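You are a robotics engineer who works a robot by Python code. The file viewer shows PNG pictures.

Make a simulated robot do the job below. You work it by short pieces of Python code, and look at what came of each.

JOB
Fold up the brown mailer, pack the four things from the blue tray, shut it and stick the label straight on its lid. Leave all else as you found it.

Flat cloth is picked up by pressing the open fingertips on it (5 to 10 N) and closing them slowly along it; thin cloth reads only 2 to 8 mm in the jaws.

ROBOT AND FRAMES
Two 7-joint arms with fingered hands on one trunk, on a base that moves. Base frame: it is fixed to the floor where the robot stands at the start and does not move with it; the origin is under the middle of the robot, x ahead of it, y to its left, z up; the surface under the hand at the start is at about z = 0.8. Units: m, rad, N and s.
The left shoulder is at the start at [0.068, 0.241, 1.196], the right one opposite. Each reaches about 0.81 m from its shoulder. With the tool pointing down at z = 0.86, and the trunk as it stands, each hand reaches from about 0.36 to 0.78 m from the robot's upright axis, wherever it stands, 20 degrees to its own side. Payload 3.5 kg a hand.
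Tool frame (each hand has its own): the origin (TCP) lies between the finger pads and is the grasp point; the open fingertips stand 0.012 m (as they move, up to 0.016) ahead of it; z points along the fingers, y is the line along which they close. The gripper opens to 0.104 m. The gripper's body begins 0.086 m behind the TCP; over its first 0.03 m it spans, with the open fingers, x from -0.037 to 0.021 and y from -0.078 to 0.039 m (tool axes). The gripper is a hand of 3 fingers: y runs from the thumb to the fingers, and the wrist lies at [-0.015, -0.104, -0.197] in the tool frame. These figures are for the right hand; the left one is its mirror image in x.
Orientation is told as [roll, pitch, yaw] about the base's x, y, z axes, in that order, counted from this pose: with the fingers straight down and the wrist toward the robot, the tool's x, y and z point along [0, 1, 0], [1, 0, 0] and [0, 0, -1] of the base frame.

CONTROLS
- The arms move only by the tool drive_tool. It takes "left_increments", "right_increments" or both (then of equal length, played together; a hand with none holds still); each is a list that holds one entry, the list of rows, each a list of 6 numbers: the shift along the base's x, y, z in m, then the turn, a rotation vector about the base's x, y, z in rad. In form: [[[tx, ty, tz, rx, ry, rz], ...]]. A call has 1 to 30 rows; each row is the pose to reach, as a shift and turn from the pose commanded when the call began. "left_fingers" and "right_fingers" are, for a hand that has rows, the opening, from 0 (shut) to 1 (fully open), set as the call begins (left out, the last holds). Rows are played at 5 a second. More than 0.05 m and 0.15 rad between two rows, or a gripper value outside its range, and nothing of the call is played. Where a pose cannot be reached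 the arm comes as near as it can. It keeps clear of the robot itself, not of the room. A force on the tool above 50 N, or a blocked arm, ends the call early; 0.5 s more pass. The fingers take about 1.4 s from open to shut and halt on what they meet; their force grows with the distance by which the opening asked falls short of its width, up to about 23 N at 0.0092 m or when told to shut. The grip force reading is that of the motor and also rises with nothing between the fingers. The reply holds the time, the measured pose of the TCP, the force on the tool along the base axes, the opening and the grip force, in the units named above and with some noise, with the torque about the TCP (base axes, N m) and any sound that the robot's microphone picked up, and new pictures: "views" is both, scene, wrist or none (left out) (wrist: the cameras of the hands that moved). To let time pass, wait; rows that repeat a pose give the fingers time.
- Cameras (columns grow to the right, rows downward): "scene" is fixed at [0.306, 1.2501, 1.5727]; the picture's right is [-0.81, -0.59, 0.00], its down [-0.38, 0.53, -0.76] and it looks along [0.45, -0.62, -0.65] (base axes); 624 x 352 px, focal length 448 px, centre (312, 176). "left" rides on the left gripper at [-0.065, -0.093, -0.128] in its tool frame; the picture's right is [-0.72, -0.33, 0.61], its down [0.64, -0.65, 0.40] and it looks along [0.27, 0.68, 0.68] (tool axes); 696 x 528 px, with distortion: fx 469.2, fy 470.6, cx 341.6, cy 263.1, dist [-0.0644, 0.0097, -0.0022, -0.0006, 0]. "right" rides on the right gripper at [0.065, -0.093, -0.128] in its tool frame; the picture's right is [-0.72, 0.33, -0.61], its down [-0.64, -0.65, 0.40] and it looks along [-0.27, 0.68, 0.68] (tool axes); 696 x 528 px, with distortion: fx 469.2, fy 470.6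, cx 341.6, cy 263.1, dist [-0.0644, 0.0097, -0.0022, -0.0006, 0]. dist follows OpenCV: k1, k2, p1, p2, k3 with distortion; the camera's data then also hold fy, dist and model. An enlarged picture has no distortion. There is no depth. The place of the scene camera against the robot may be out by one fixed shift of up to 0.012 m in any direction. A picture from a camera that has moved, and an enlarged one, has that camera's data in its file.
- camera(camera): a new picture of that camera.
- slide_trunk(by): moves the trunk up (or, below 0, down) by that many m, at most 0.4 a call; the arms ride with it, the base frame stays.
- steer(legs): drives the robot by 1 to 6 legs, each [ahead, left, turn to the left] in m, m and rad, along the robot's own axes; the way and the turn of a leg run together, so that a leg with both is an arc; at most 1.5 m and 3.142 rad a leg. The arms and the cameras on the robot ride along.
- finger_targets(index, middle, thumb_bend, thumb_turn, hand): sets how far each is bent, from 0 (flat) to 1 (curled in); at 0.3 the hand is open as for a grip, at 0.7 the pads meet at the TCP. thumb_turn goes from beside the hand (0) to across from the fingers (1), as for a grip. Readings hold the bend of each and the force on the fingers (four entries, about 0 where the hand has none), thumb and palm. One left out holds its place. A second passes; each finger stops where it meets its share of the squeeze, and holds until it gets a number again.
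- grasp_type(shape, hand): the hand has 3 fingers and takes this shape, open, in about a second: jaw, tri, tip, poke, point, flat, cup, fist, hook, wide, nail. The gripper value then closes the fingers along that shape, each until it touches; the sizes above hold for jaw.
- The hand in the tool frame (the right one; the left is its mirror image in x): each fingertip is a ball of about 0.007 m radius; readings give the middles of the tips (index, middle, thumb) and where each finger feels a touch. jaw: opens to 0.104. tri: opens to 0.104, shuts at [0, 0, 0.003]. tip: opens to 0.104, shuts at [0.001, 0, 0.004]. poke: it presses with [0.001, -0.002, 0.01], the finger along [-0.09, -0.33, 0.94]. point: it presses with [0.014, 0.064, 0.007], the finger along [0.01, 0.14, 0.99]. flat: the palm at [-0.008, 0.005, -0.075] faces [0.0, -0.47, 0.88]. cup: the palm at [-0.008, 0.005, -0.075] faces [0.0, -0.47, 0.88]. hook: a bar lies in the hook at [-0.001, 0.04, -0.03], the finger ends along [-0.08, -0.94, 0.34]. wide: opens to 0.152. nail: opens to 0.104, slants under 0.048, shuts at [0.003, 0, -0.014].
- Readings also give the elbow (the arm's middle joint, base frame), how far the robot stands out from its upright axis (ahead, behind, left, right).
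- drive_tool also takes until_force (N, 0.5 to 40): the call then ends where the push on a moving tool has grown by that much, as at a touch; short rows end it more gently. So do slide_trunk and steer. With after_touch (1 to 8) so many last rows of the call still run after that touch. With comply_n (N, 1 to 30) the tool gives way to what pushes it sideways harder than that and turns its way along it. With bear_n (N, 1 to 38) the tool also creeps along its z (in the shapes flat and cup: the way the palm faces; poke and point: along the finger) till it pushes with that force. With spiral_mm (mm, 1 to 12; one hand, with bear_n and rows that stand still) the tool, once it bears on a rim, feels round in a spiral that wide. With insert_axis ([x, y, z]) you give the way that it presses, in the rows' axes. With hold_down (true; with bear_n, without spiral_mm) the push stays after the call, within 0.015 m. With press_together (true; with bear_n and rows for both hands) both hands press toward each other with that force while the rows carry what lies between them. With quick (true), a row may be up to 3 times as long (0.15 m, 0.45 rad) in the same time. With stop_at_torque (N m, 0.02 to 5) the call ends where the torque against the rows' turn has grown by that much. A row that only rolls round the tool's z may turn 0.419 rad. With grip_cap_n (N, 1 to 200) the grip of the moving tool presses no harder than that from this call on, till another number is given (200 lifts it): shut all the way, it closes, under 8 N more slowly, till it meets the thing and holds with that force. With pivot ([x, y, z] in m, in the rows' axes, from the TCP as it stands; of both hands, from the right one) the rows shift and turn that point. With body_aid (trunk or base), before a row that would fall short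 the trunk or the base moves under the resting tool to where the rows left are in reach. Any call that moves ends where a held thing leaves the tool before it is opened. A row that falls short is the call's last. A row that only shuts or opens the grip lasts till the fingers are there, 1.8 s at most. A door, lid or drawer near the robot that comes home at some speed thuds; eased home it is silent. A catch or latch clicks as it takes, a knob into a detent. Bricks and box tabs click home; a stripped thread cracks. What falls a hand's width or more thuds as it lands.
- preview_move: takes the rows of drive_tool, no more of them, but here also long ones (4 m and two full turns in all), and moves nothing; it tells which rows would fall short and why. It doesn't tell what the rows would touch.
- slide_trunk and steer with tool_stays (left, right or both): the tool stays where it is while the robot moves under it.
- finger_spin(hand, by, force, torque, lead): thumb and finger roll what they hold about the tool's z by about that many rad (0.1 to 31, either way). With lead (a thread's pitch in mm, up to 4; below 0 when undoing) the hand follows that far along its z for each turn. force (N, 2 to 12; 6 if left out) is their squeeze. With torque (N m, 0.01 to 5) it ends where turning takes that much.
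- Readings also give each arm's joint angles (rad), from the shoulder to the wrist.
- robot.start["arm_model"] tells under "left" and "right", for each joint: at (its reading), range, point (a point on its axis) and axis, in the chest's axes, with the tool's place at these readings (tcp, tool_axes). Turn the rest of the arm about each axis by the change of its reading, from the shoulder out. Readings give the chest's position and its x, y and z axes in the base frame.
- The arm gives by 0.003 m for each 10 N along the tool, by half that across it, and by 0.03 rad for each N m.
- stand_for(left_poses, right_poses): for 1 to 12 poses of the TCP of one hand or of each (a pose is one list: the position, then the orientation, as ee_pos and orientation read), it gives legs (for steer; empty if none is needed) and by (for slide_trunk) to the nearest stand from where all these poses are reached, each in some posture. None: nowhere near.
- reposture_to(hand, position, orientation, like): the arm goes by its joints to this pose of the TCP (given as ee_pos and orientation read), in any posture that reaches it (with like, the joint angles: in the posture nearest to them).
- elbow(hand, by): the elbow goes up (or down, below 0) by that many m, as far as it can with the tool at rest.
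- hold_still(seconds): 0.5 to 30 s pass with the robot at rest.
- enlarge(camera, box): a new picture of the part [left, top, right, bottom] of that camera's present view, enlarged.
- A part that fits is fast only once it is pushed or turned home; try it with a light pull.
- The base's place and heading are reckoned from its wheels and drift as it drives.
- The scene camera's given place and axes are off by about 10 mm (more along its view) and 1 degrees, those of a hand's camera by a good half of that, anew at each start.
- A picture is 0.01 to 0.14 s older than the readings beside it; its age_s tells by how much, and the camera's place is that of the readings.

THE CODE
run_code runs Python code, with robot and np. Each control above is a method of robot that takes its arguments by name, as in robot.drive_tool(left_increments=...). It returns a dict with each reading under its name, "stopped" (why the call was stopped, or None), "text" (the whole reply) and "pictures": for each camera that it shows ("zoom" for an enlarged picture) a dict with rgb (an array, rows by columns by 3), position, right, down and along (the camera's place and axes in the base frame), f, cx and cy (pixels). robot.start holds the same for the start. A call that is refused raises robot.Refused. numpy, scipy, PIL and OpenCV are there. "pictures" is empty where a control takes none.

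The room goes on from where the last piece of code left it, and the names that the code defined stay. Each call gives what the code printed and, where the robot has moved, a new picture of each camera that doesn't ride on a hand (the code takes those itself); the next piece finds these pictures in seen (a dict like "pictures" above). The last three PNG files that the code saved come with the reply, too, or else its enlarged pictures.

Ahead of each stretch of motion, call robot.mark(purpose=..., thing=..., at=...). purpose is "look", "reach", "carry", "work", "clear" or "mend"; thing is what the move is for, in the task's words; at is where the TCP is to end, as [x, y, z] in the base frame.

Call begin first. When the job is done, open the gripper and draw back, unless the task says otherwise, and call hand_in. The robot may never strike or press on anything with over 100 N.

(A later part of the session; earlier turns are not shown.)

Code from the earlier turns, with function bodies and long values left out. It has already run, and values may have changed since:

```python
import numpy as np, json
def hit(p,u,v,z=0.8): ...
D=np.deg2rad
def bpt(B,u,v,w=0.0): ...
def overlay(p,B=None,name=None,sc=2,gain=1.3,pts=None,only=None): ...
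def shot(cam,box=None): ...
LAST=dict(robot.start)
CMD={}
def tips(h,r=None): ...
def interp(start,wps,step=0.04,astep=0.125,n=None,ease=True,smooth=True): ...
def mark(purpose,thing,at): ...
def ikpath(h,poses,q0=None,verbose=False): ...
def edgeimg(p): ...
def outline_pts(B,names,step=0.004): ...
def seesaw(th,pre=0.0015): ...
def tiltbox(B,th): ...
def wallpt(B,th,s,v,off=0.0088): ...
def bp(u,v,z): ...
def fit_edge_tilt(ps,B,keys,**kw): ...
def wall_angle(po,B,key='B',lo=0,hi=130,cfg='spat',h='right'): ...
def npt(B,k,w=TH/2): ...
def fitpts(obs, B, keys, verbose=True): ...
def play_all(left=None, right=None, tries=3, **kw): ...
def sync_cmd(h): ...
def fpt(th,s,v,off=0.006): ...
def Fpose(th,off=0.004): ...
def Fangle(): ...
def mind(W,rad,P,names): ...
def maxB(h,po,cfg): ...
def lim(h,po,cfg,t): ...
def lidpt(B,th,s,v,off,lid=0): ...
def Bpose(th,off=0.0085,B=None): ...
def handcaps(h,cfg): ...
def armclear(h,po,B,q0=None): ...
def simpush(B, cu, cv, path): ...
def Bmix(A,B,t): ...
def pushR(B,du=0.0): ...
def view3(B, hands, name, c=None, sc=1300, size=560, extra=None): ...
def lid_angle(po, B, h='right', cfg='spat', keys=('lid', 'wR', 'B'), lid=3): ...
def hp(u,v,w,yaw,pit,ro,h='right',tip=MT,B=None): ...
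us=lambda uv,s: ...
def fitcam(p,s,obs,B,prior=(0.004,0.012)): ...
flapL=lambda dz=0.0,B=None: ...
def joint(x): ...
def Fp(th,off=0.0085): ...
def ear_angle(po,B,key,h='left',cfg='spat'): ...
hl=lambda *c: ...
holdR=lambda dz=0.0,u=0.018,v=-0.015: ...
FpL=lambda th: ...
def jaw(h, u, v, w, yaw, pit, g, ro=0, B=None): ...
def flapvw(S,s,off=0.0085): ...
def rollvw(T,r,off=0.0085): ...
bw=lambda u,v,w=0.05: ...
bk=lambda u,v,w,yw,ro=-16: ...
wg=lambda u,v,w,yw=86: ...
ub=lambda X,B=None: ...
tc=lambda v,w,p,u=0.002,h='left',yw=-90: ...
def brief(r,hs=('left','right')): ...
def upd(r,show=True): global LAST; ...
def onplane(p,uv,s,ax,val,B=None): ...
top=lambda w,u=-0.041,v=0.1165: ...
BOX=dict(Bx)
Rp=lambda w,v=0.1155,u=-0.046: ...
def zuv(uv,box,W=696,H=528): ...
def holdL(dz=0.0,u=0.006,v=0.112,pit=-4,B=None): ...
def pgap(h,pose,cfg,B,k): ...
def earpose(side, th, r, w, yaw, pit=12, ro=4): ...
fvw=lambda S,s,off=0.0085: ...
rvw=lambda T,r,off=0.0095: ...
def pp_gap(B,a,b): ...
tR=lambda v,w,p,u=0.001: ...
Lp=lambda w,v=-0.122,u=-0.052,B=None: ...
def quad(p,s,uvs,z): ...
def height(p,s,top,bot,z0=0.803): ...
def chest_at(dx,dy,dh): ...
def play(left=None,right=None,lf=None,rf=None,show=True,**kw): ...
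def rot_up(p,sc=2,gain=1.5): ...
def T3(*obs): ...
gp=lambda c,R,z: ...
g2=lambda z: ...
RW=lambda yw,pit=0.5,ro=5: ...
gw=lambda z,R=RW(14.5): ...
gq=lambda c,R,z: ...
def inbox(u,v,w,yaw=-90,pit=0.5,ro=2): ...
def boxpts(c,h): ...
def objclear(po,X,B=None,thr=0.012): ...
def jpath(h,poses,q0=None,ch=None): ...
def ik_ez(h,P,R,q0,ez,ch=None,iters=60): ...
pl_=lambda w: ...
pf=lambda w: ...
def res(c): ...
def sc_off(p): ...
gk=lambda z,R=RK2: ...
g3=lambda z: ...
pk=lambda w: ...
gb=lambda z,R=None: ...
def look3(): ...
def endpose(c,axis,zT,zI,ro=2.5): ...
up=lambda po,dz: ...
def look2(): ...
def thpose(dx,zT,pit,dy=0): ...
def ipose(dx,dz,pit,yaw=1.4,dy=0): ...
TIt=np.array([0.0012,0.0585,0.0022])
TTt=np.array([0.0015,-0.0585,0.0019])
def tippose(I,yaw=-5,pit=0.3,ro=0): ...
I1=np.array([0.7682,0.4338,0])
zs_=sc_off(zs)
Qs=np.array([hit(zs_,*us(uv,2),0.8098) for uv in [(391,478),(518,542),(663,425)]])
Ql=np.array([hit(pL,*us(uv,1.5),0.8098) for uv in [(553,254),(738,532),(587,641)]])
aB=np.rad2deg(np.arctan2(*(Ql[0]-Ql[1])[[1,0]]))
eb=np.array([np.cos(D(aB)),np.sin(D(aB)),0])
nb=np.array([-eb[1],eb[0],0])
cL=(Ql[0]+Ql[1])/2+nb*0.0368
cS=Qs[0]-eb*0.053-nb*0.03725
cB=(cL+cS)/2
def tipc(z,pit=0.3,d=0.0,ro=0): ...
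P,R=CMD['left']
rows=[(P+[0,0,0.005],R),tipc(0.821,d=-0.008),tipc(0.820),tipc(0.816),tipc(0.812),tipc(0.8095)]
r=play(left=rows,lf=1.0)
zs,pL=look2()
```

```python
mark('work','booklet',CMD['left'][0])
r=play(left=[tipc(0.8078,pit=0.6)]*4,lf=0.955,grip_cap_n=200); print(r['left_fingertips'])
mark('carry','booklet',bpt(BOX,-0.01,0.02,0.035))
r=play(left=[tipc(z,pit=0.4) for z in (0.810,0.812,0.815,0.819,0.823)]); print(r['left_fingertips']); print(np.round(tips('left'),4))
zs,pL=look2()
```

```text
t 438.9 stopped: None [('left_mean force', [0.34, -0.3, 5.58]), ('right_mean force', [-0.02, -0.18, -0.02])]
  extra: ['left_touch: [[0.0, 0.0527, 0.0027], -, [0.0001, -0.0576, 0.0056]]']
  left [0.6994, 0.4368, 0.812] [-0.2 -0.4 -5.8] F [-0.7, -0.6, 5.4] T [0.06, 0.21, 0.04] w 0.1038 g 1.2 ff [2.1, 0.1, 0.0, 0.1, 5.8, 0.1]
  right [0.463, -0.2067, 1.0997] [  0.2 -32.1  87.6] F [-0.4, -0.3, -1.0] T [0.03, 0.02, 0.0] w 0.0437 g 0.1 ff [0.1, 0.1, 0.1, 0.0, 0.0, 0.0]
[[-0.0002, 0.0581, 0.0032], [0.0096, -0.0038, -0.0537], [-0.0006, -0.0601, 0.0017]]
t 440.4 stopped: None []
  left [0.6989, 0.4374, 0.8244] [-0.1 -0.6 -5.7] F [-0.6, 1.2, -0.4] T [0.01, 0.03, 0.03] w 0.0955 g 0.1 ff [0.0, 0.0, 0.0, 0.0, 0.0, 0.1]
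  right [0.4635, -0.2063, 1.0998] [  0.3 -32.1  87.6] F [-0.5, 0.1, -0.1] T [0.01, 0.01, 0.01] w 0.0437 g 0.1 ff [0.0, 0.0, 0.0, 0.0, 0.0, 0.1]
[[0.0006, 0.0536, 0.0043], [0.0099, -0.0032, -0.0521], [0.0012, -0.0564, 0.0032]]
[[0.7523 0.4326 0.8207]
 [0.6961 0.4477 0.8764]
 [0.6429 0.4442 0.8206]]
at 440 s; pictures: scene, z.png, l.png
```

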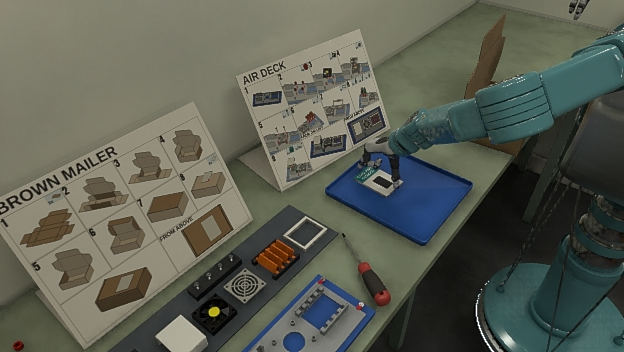

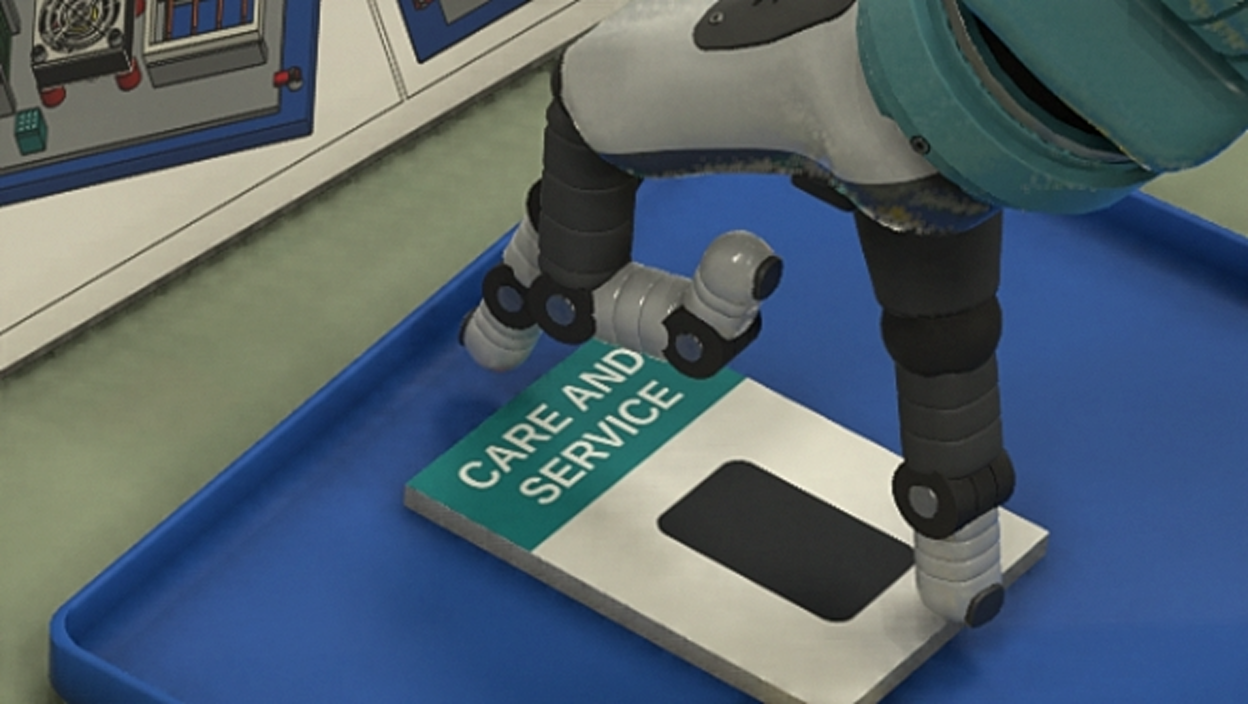

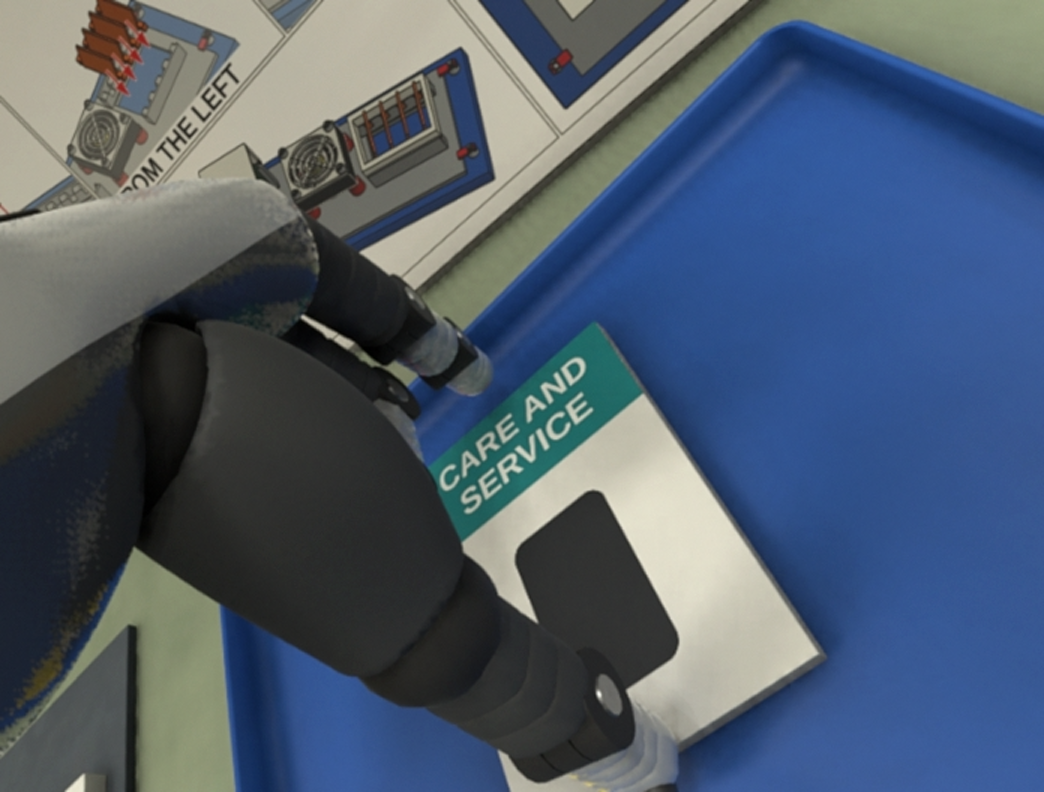

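```python
zs_=sc_off(zs)
Qs=np.array([hit(zs_,*us(uv,2),0.8098) for uv in [(404,485),(1049,533)]]); Ql=np.array([hit(pL,*us(uv,1.5),0.8098) for uv in [(596,322),(822,652)]])
aB=np.rad2deg(np.arctan2(*(Ql[0]-Ql[1])[[1,0]])); eb=np.array([np.cos(D(aB)),np.sin(D(aB)),0]); nb=np.array([-eb[1],eb[0],0])
cB=((Ql[0]+Ql[1])/2+nb*0.0368+Qs.mean(0))/2; print(aB,cB,Qs.mean(0))
gw=lambda z,R:(np.array([cB[0],cB[1],z])-R@[0.0010,0,0],R)
r=upd(robot.grasp_type(shape='wide',hand='left')); print(r['left_fingertips'],r['left_bend']); print(np.round(tips('left'),4))
zs,pL=look2()
```

```text
-5.522234334749832 [0.6976 0.4383 0.8098] [0.6976 0.4374 0.8098]
t 441.3 stopped: None []
  left [0.699, 0.4372, 0.8243] [-0.1 -0.6 -5.8] F [0.4, 0.0, 0.1] T [-0.01, -0.02, 0.02] w 0.1489 g 0.1 ff [0.1, 0.0, 0.0, 0.1, 0.0, 0.0]
  right [0.4634, -0.2063, 1.0997] [  0.3 -32.1  87.6] F [0.6, 0.0, -0.1] T [0.04, 0.01, 0.03] w 0.0437 g 0.0 ff [0.0, 0.1, 0.0, 0.0, 0.0, 0.1]
[[-0.0058, 0.0821, -0.0133], [0.0121, 0.0741, -0.01], [-0.001, -0.0832, -0.0141]] [0.14, 0.21, 0.0, 1.0]
[[0.7799 0.4231 0.8385]
 [0.7738 0.4417 0.8351]
 [0.616  0.4447 0.8375]]
at 441 s; pictures: scene, z.png, l.png
```

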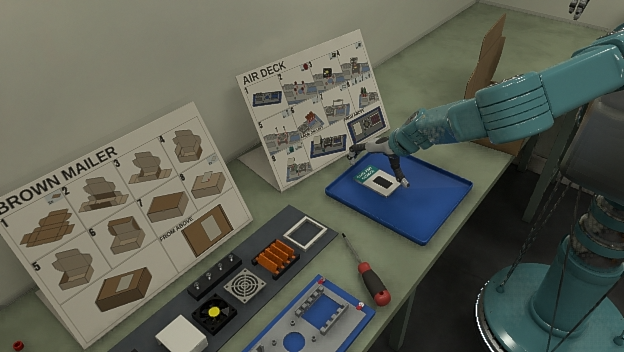

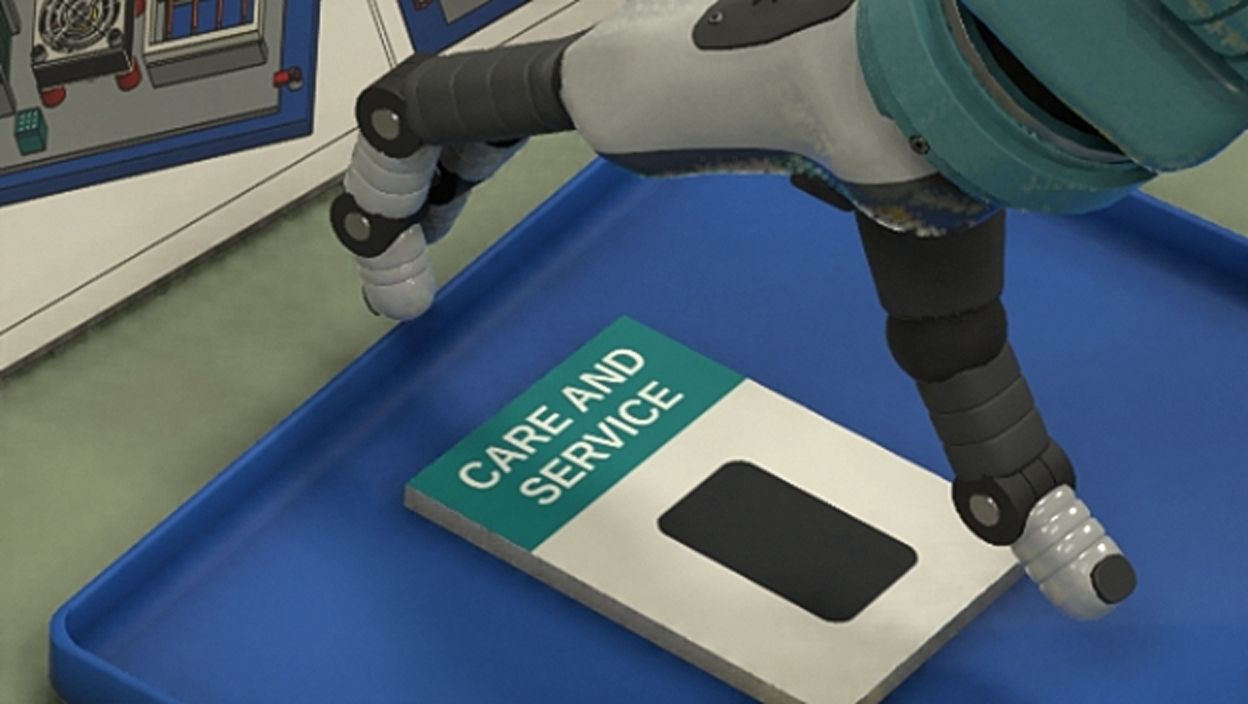

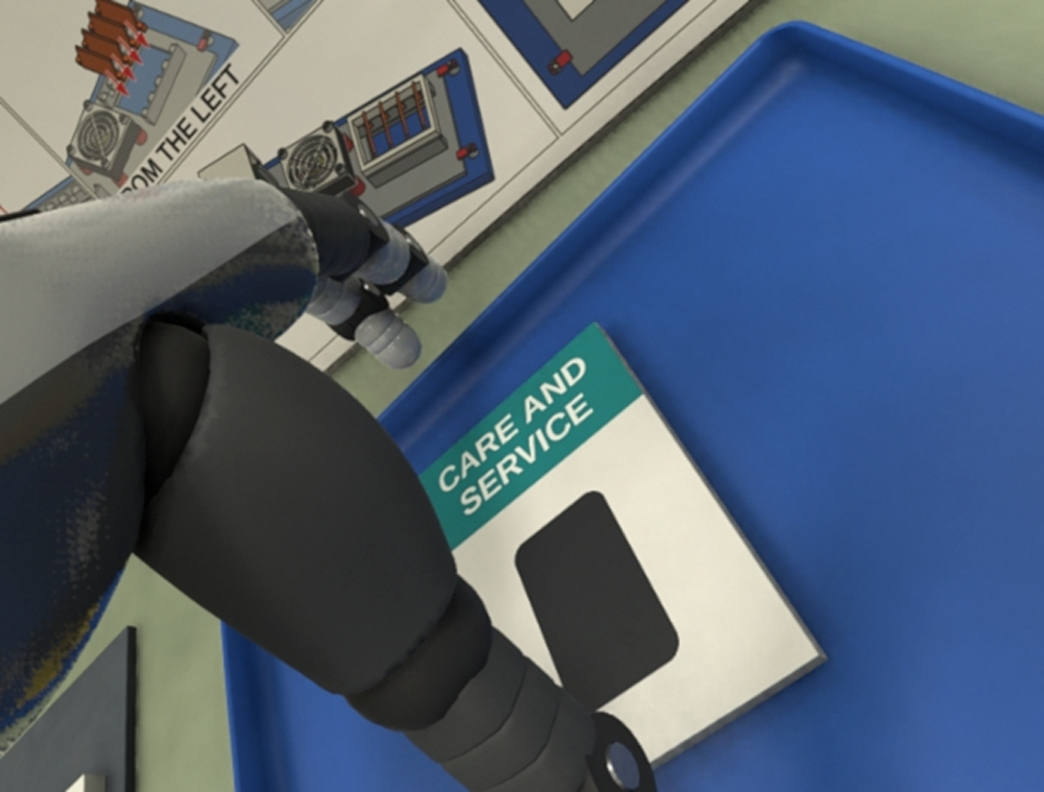

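```python
R3=RW(aB,0.7,5); R4=RW(aB,1.2,6.5)
mark('reach','booklet',gw(0.812,R4)[0])
r=play(left=[gw(0.826,RW(aB,0.6,2.5)),gw(0.826,R3),gw(0.823,R3),gw(0.817,R3),gw(0.8125,R3)],lf=0.76,grip_cap_n=200); print(r['left_fingertips']); print(np.round(tips('left'),4))
mark('work','booklet',gw(0.812,R4)[0])
r=play(left=[gw(0.8125,R4)]*8,lf=0.34,grip_cap_n=8,bear_n=8); print(r['left_fingertips']); print(np.round(tips('left'),4)); print(sync_cmd('left'))
zs,pL=look2()
```

```text
t 442.7 stopped: None []
  left [0.6981, 0.4374, 0.8119] [ 4.8 -0.7 -5.3] F [0.0, -0.6, 0.1] T [-0.04, 0.0, 0.01] w 0.1176 g 0.1 ff [0.1, 0.0, 0.0, 0.0, 0.0, 0.0]
  right [0.4635, -0.2063, 1.0997] [  0.3 -32.1  87.6] F [-0.5, -0.7, -0.2] T [0.02, 0.0, 0.02] w 0.0437 g 0.0 ff [0.1, 0.0, 0.0, 0.0, 0.1, 0.1]
[[-0.0059, 0.064, -0.0014], [0.0115, 0.0647, 0.0006], [0.001, -0.0649, -0.0016]]
[[0.7613 0.4255 0.8136]
 [0.7636 0.4429 0.813 ]
 [0.6335 0.4443 0.8128]]
t 444.4 stopped: None [('left_mean force', [-0.33, -0.45, 6.02]), ('right_mean force', [-0.09, 0.12, 0.05])]
  extra: ['left_touch: [[-0.0064, 0.0514, 0.0039], [0.011, 0.0526, 0.006], [0.0, -0.0558, 0.0038]]']
  left [0.6977, 0.4377, 0.8137] [ 6.5 -1.3 -5.4] F [0.2, -0.5, 6.8] T [0.03, 0.19, 0.02] w 0.099 g 7.2 ff [3.3, 4.1, 0.0, 0.1, 9.3, 0.0]
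  right [0.4631, -0.2066, 1.0995] [  0.3 -32.1  87.6] F [-0.3, 0.0, 0.5] T [0.02, 0.0, -0.03] w 0.0437 g 0.1 ff [0.0, 0.1, 0.1, 0.0, 0.1, 0.0]
[[-0.0062, 0.056, 0.0033], [0.0121, 0.0557, 0.003], [-0.0002, -0.06, 0.0018]]
[[0.753  0.4267 0.811 ]
 [0.7543 0.4448 0.8134]
 [0.638  0.4433 0.8105]]
[-0.0001  0.0004 -0.0044]
at 444 s; pictures: scene, z.png, l.png
```

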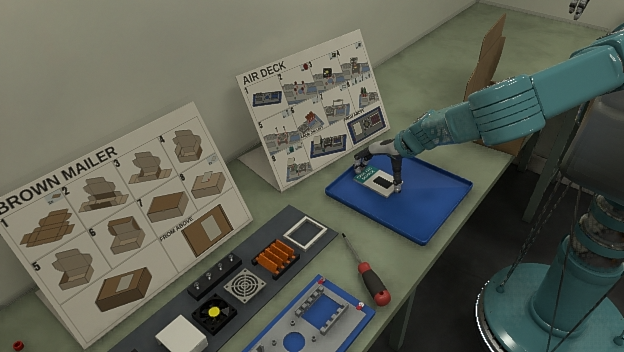

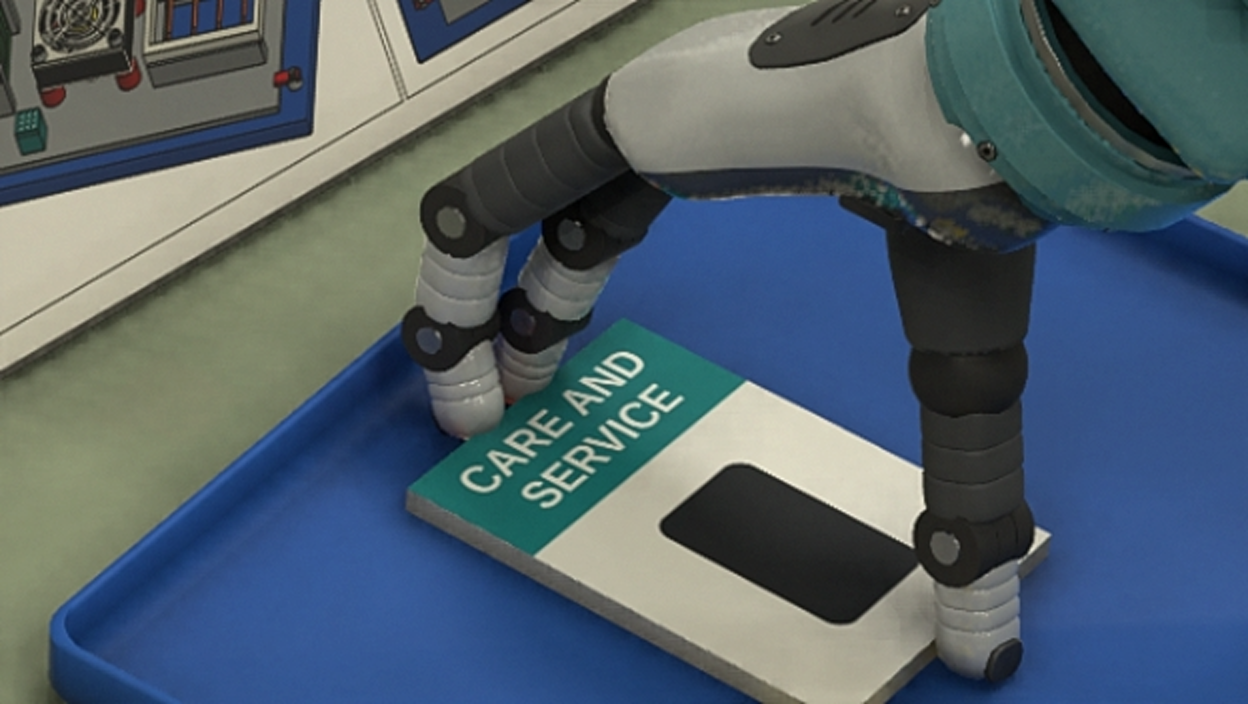

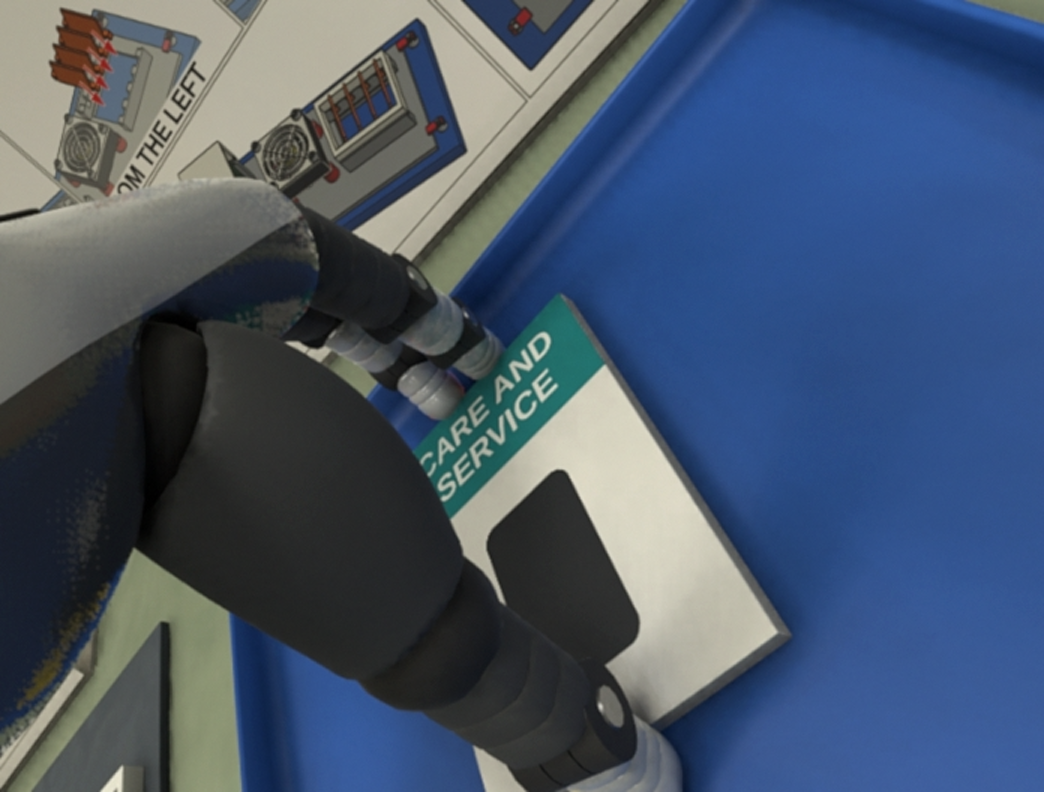

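```python
P,R=CMD['left']; R5=RW(aB,0.7,0.5)
r=play(left=[(P,RW(aB,0.9,3.5))]+[(P+[0,0,-0.0005],R5)]*4,bear_n=13); print(r['left_fingertips']); print(np.round(tips('left'),4)); print(sync_cmd('left'))
P,R=CMD['left']; z0=r['left_ee_pos'][2]; mark('carry','booklet',bpt(BOX,-0.01,0.02,0.05))
r=play(left=[(P*[1,1,0]+[0,0,z0+dz],R5) for dz in (-0.003,-0.001,0.0005,0.002,0.0035,0.005,0.007)]); print(r['left_fingertips']); print(np.round(tips('left'),4))
zs,pL=look2()
```

```text
t 445.6 stopped: None [('left_mean force', [-2.23, 0.36, 13.35]), ('right_mean force', [0.17, -0.21, -0.03])]
  extra: ['left_touch: [[-0.0059, 0.0512, 0.0042], [0.0085, 0.0548, 0.0078], [-0.0001, -0.0554, 0.0028]]']
  left [0.6999, 0.4372, 0.8132] [ 0.7 -1.3 -5.6] F [-3.1, 0.7, 12.7] T [0.04, -0.26, 0.02] w 0.0983 g 7.6 ff [2.6, 12.0, 0.0, 0.0, 9.4, 0.0]
  right [0.461, -0.2065, 1.1005] [  0.2 -32.1  87.6] F [-0.1, -0.7, -0.1] T [0.01, -0.04, 0.02] w 0.0437 g 0.0 ff [0.0, 0.0, 0.0, 0.0, 0.0, 0.0]
[[-0.0062, 0.056, 0.0033], [0.0127, 0.0551, 0.0018], [-0.0002, -0.06, 0.0018]]
[[0.7551 0.4256 0.8111]
 [0.756  0.4445 0.8128]
 [0.6402 0.4429 0.8101]]
[-0.0024  0.001  -0.0068]
t 447.5 stopped: None []
  extra: ['left_touch: [[-0.0059, 0.0494, 0.0106], [0.0087, 0.0548, 0.0125], [-0.0005, -0.0479, 0.0039]]']
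  left [0.6975, 0.4376, 0.8222] [ 0.5 -0.5 -5.6] F [-0.4, 0.7, 1.7] T [0.0, 0.05, 0.01] w 0.0962 g 8.1 ff [2.1, 4.7, 0.0, 0.0, 6.6, 0.0]
  right [0.462, -0.2056, 1.1] [  0.2 -32.1  87.6] F [0.1, -0.5, 0.3] T [-0.01, 0.02, 0.02] w 0.0437 g 0.1 ff [0.0, 0.1, 0.1, 0.0, 0.0, 0.1]
[[-0.0051, 0.0486, 0.0056], [0.0108, 0.0542, 0.0032], [-0.0005, -0.0528, 0.0031]]
[[0.7454 0.4278 0.817 ]
 [0.7525 0.4431 0.8196]
 [0.6449 0.4423 0.8186]]
at 447 s; pictures: scene, z.png, l.png
```

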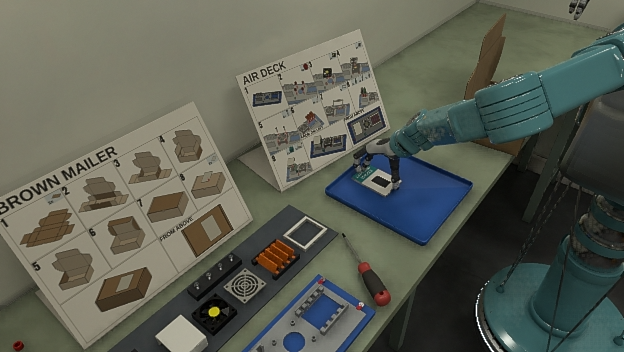

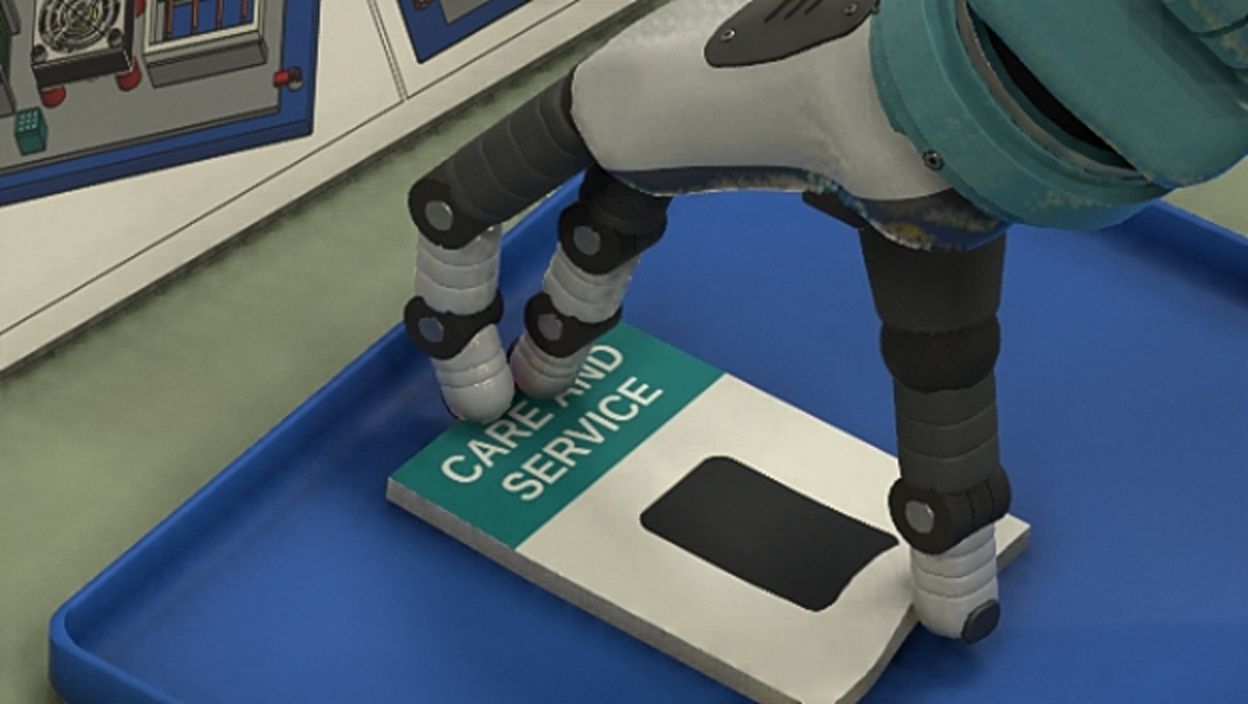

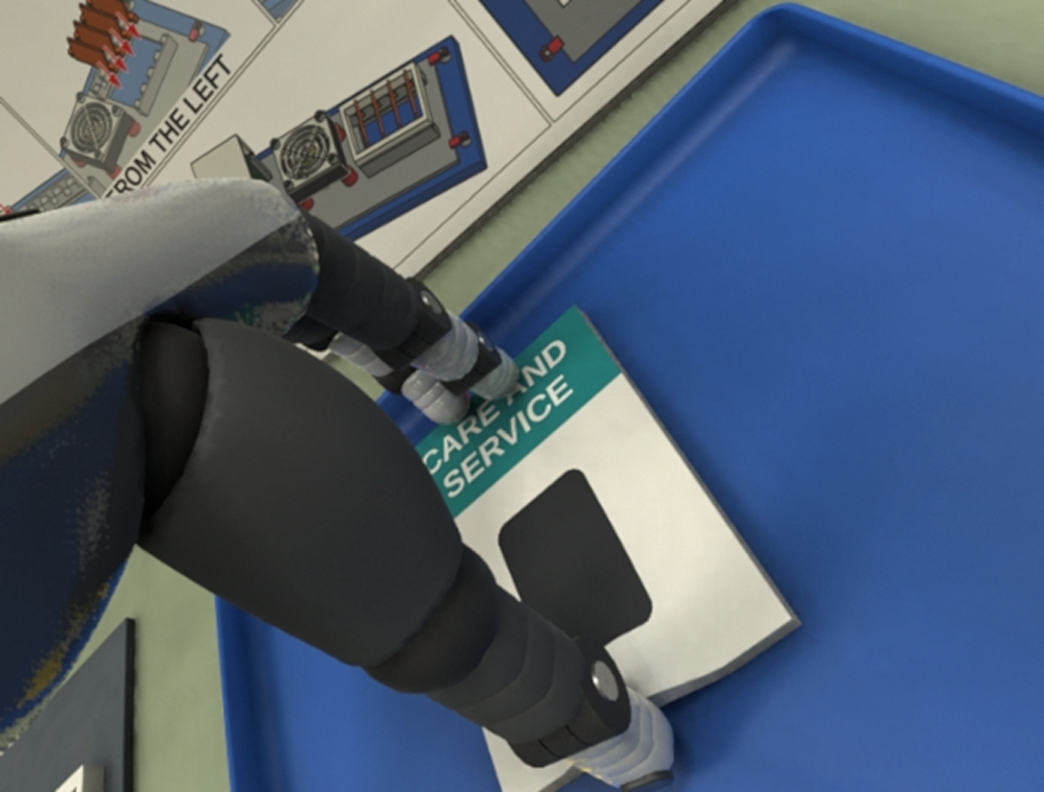

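```python
sync_cmd('left'); P,R=CMD['left']; FI=np.array([0.002,0.051,0.0045]); F0=P+R@FI; print(F0)
def fpose(pit,z,yf,dx=0.0,ro=0.5):
    R=RW(aB,pit,ro); return (np.array([F0[0],F0[1],z])+eb*dx-R@[0.002,yf,0.0045],R)
mark('work','booklet',fpose(-12,0.815,0.047)[0])
rows=[fpose(-1,0.8165,0.051),fpose(-3,0.8152,0.051),fpose(-5,0.8148,0.0505),fpose(-7,0.8148,0.050),fpose(-9,0.815,0.0492),fpose(-11,0.8152,0.0484),fpose(-12.5,0.8154,0.0476),fpose(-12.5,0.8154,0.0476)]
print(ikpath('left',rows))
r=play(left=rows,grip_cap_n=5); print(r['left_fingertips']); print(np.round(tips('left'),4))
zs,pL=look2(); zr=shot('right',[235,270,335,370]); overlay(zr,None,'r.png',1.5)
```

```text
[0.7485 0.4349 0.8162]
('err 0.0000 margin 0.55 elbow z 1.187', array([ 0.97,  1.59, -1.38,  1.85,  1.07, -0.72,  0.78]))
t 449.6 stopped: stopped in row 8 (left hand): the held thing left the tool; the commanded pose is now the measured one []
  extra: ['left_touch: [[-0.0048, 0.0466, 0.0114], [0.007, 0.051, 0.0117], -]', 'stopped in row 8 (left hand): the held thing left the tool; the commanded pose is now the measured one']
  left [0.7034, 0.4371, 0.8322] [ 0.5 12.5 -5.3] F [0.8, -0.1, 1.1] T [-0.03, -0.06, 0.03] w 0.0935 g 4.5 ff [1.6, 0.7, 0.0, 0.0, 0.0, 0.1]
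  right [0.4623, -0.2055, 1.0999] [  0.3 -32.1  87.6] F [-0.1, -1.3, -1.4] T [0.02, -0.01, 0.0] w 0.0437 g 0.1 ff [0.0, 0.0, 0.1, 0.1, 0.1, 0.0]
[[-0.0049, 0.0462, 0.0066], [0.0119, 0.0498, 0.0033], [0.0003, -0.0474, 0.0048]]
[[0.7464 0.4283 0.8157]
 [0.7522 0.4446 0.8183]
 [0.6563 0.4418 0.8378]]
at 451 s; pictures: scene, z.png, l.png, r.png
```

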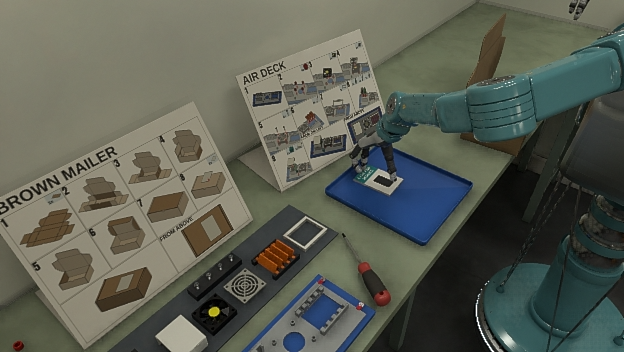

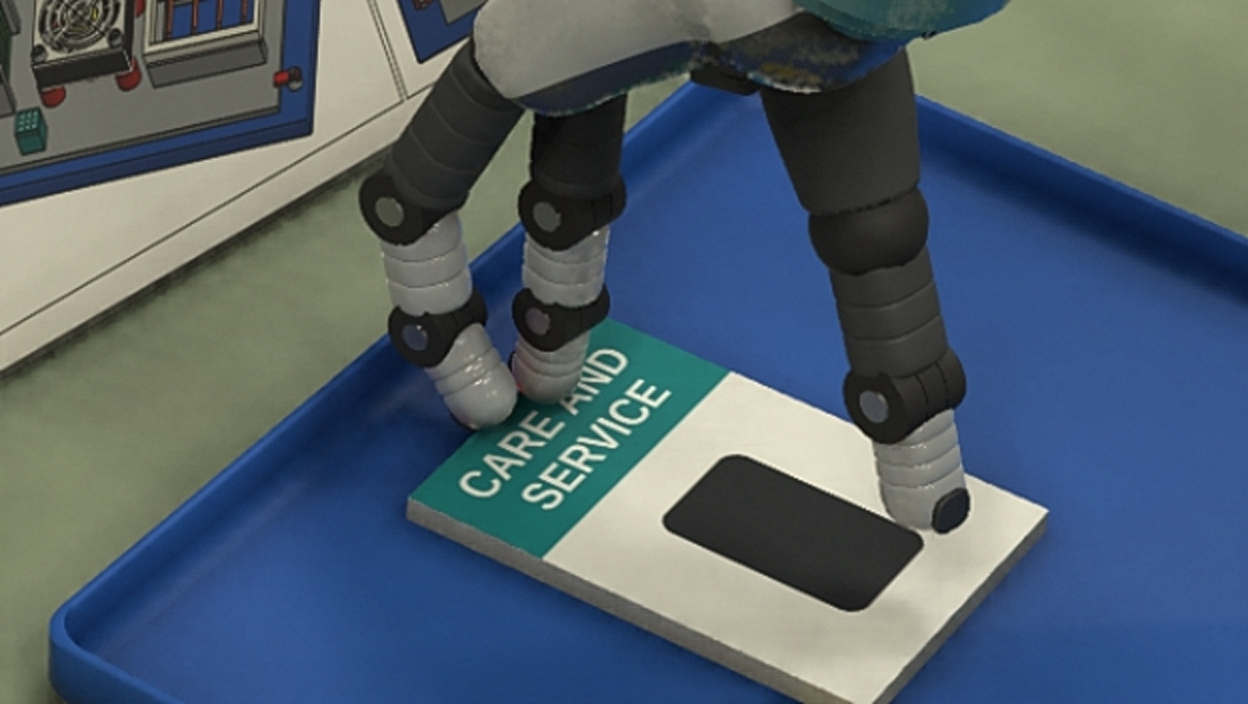

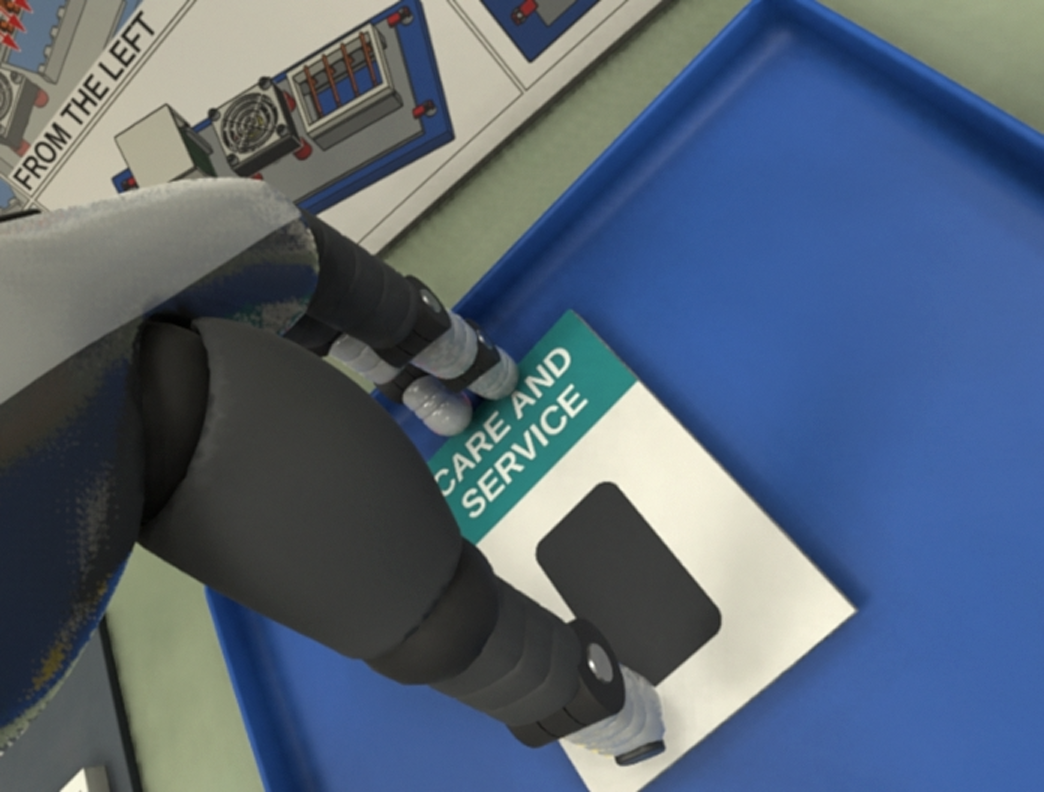

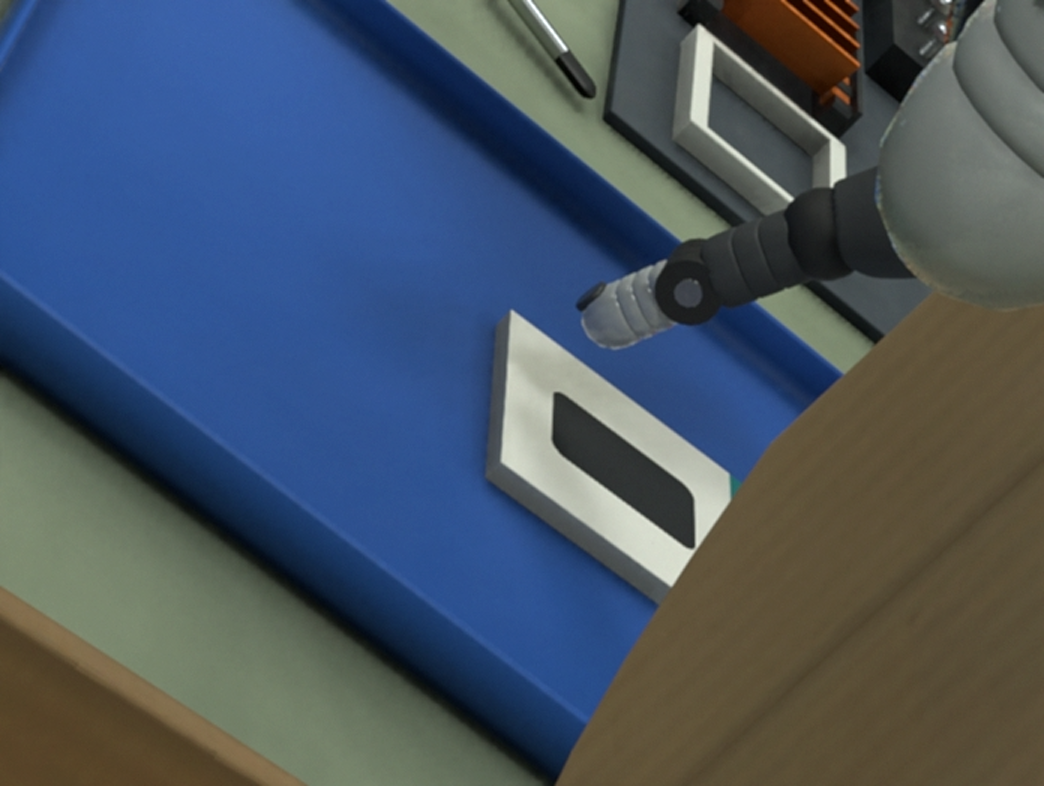

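```python
zs=shot('scene',[345,150,445,225]); overlay(zs,None,'z.png',2); pL=shot('left'); overlay(pL,None,'l.png',1.5,gain=1.1)
zn=shot('scene',[410,170,490,250]); overlay(zn,None,'a.png',2)
r=LAST; print(np.round(tips('left'),4))
```

```text
[[0.7464 0.4283 0.8157]
 [0.7522 0.4446 0.8183]
 [0.6563 0.4418 0.8378]]
at 455 s; pictures: z.png, l.png, a.png
```

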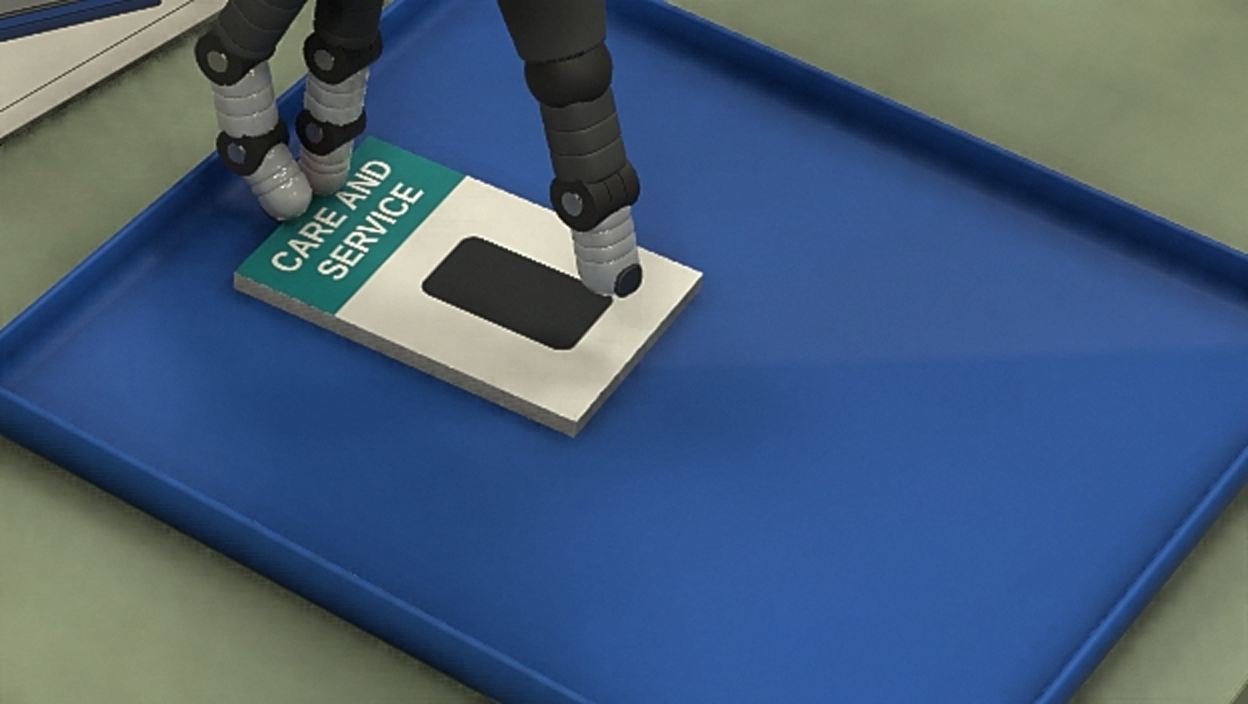

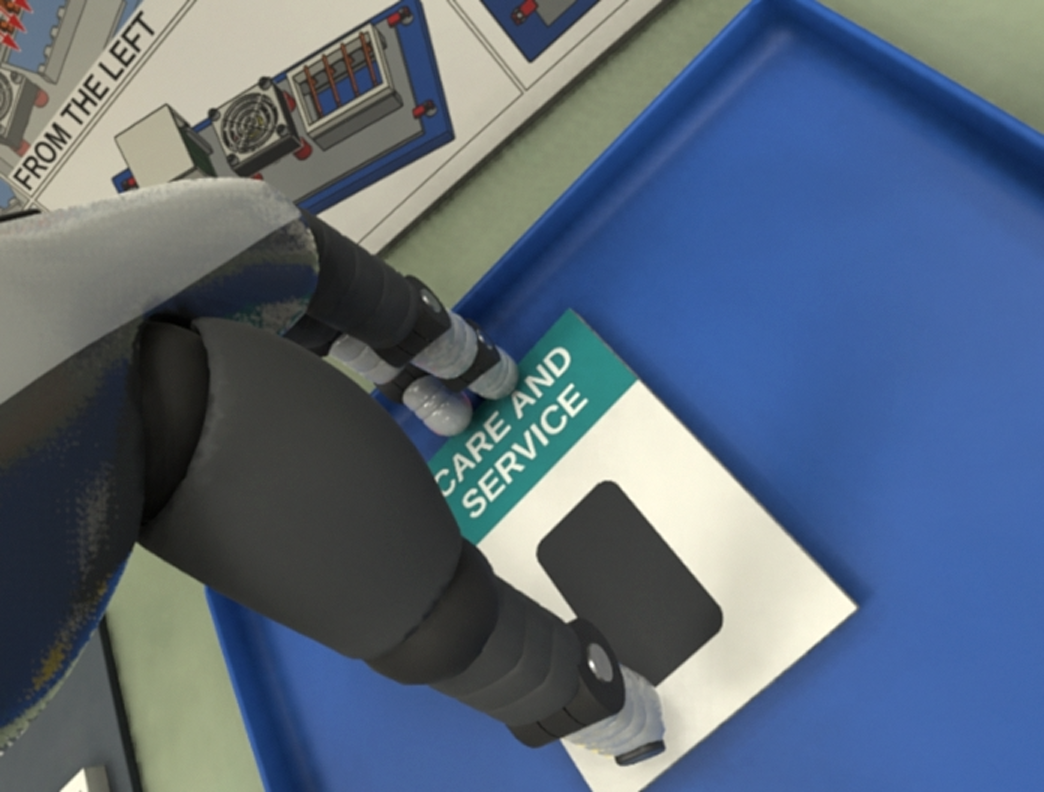

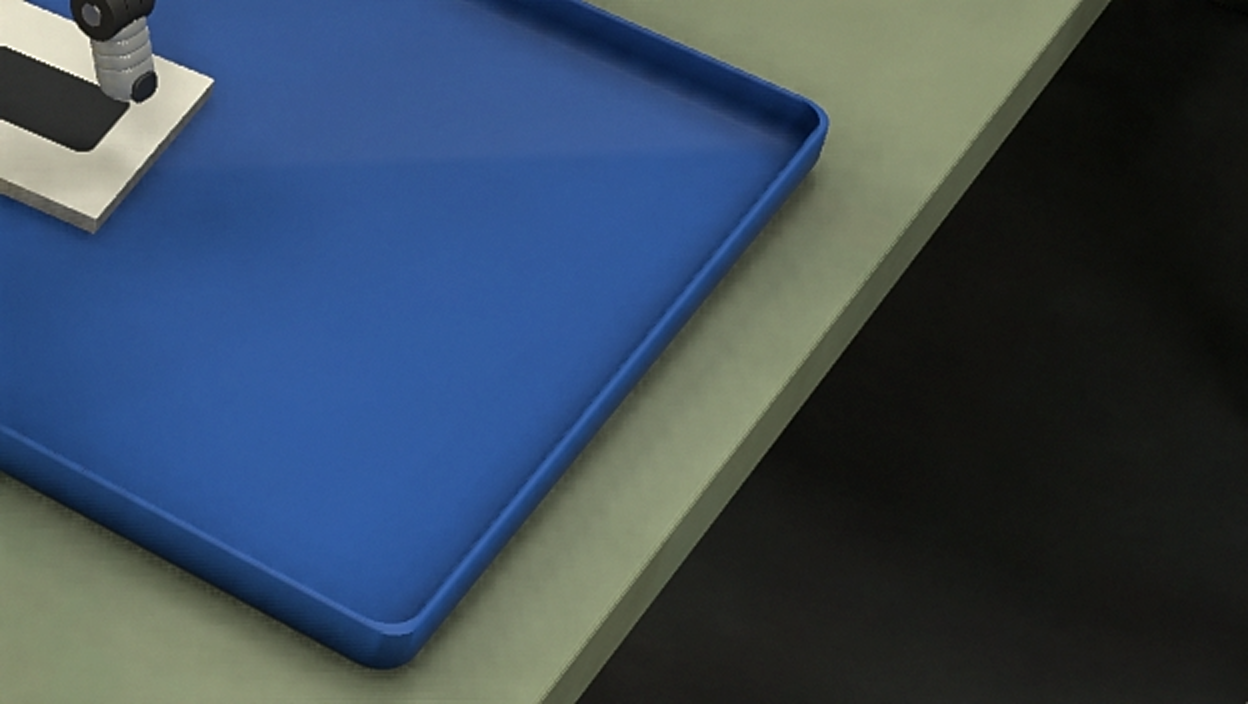

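```python
zs_=sc_off(zs)
T3((zs_,2,(703,272)),(pL,1.5,(858,607))); T3((zs_,2,(369,136)),(pL,1.5,(569,308))); T3((zs_,2,(466,177)),(pL,1.5,(637,381)))
zr=shot('right',[235,270,335,370]); overlay(zr,None,'r.png',1.5)
za=shot('scene',[345,158,372,180]); overlay(za,None,'a.png',2,gain=1.7)
zl=shot('left',[250,200,380,330]); overlay(zl,None,'l.png',1.5,gain=1.5)
print(np.round([hit(zs_,*us(uv,2),0.8098) for uv in [(703,272),(576,422),(234,273),(369,136)]],4))
print('near rim inner',np.round([hit(sc_off(zn),*us(uv,2),0.8155) for uv in [(450,574),(600,392),(770,186)]],4))
```

```text
[0.6454 0.3987 0.8128] [0.0008 0.0008]
[0.7498 0.4012 0.8116] [0.0006 0.0006]
[0.7181 0.401  0.8122] [0.0002 0.0002]
[[0.6459 0.3952 0.8098]
 [0.6441 0.47   0.8098]
 [0.75   0.4729 0.8098]
 [0.7515 0.3987 0.8098]]
near rim inner [[0.5031 0.5392 0.8155]
 [0.4994 0.4551 0.8155]
 [0.4946 0.3493 0.8155]]
at 458 s; pictures: r.png, a.png, l.png
```

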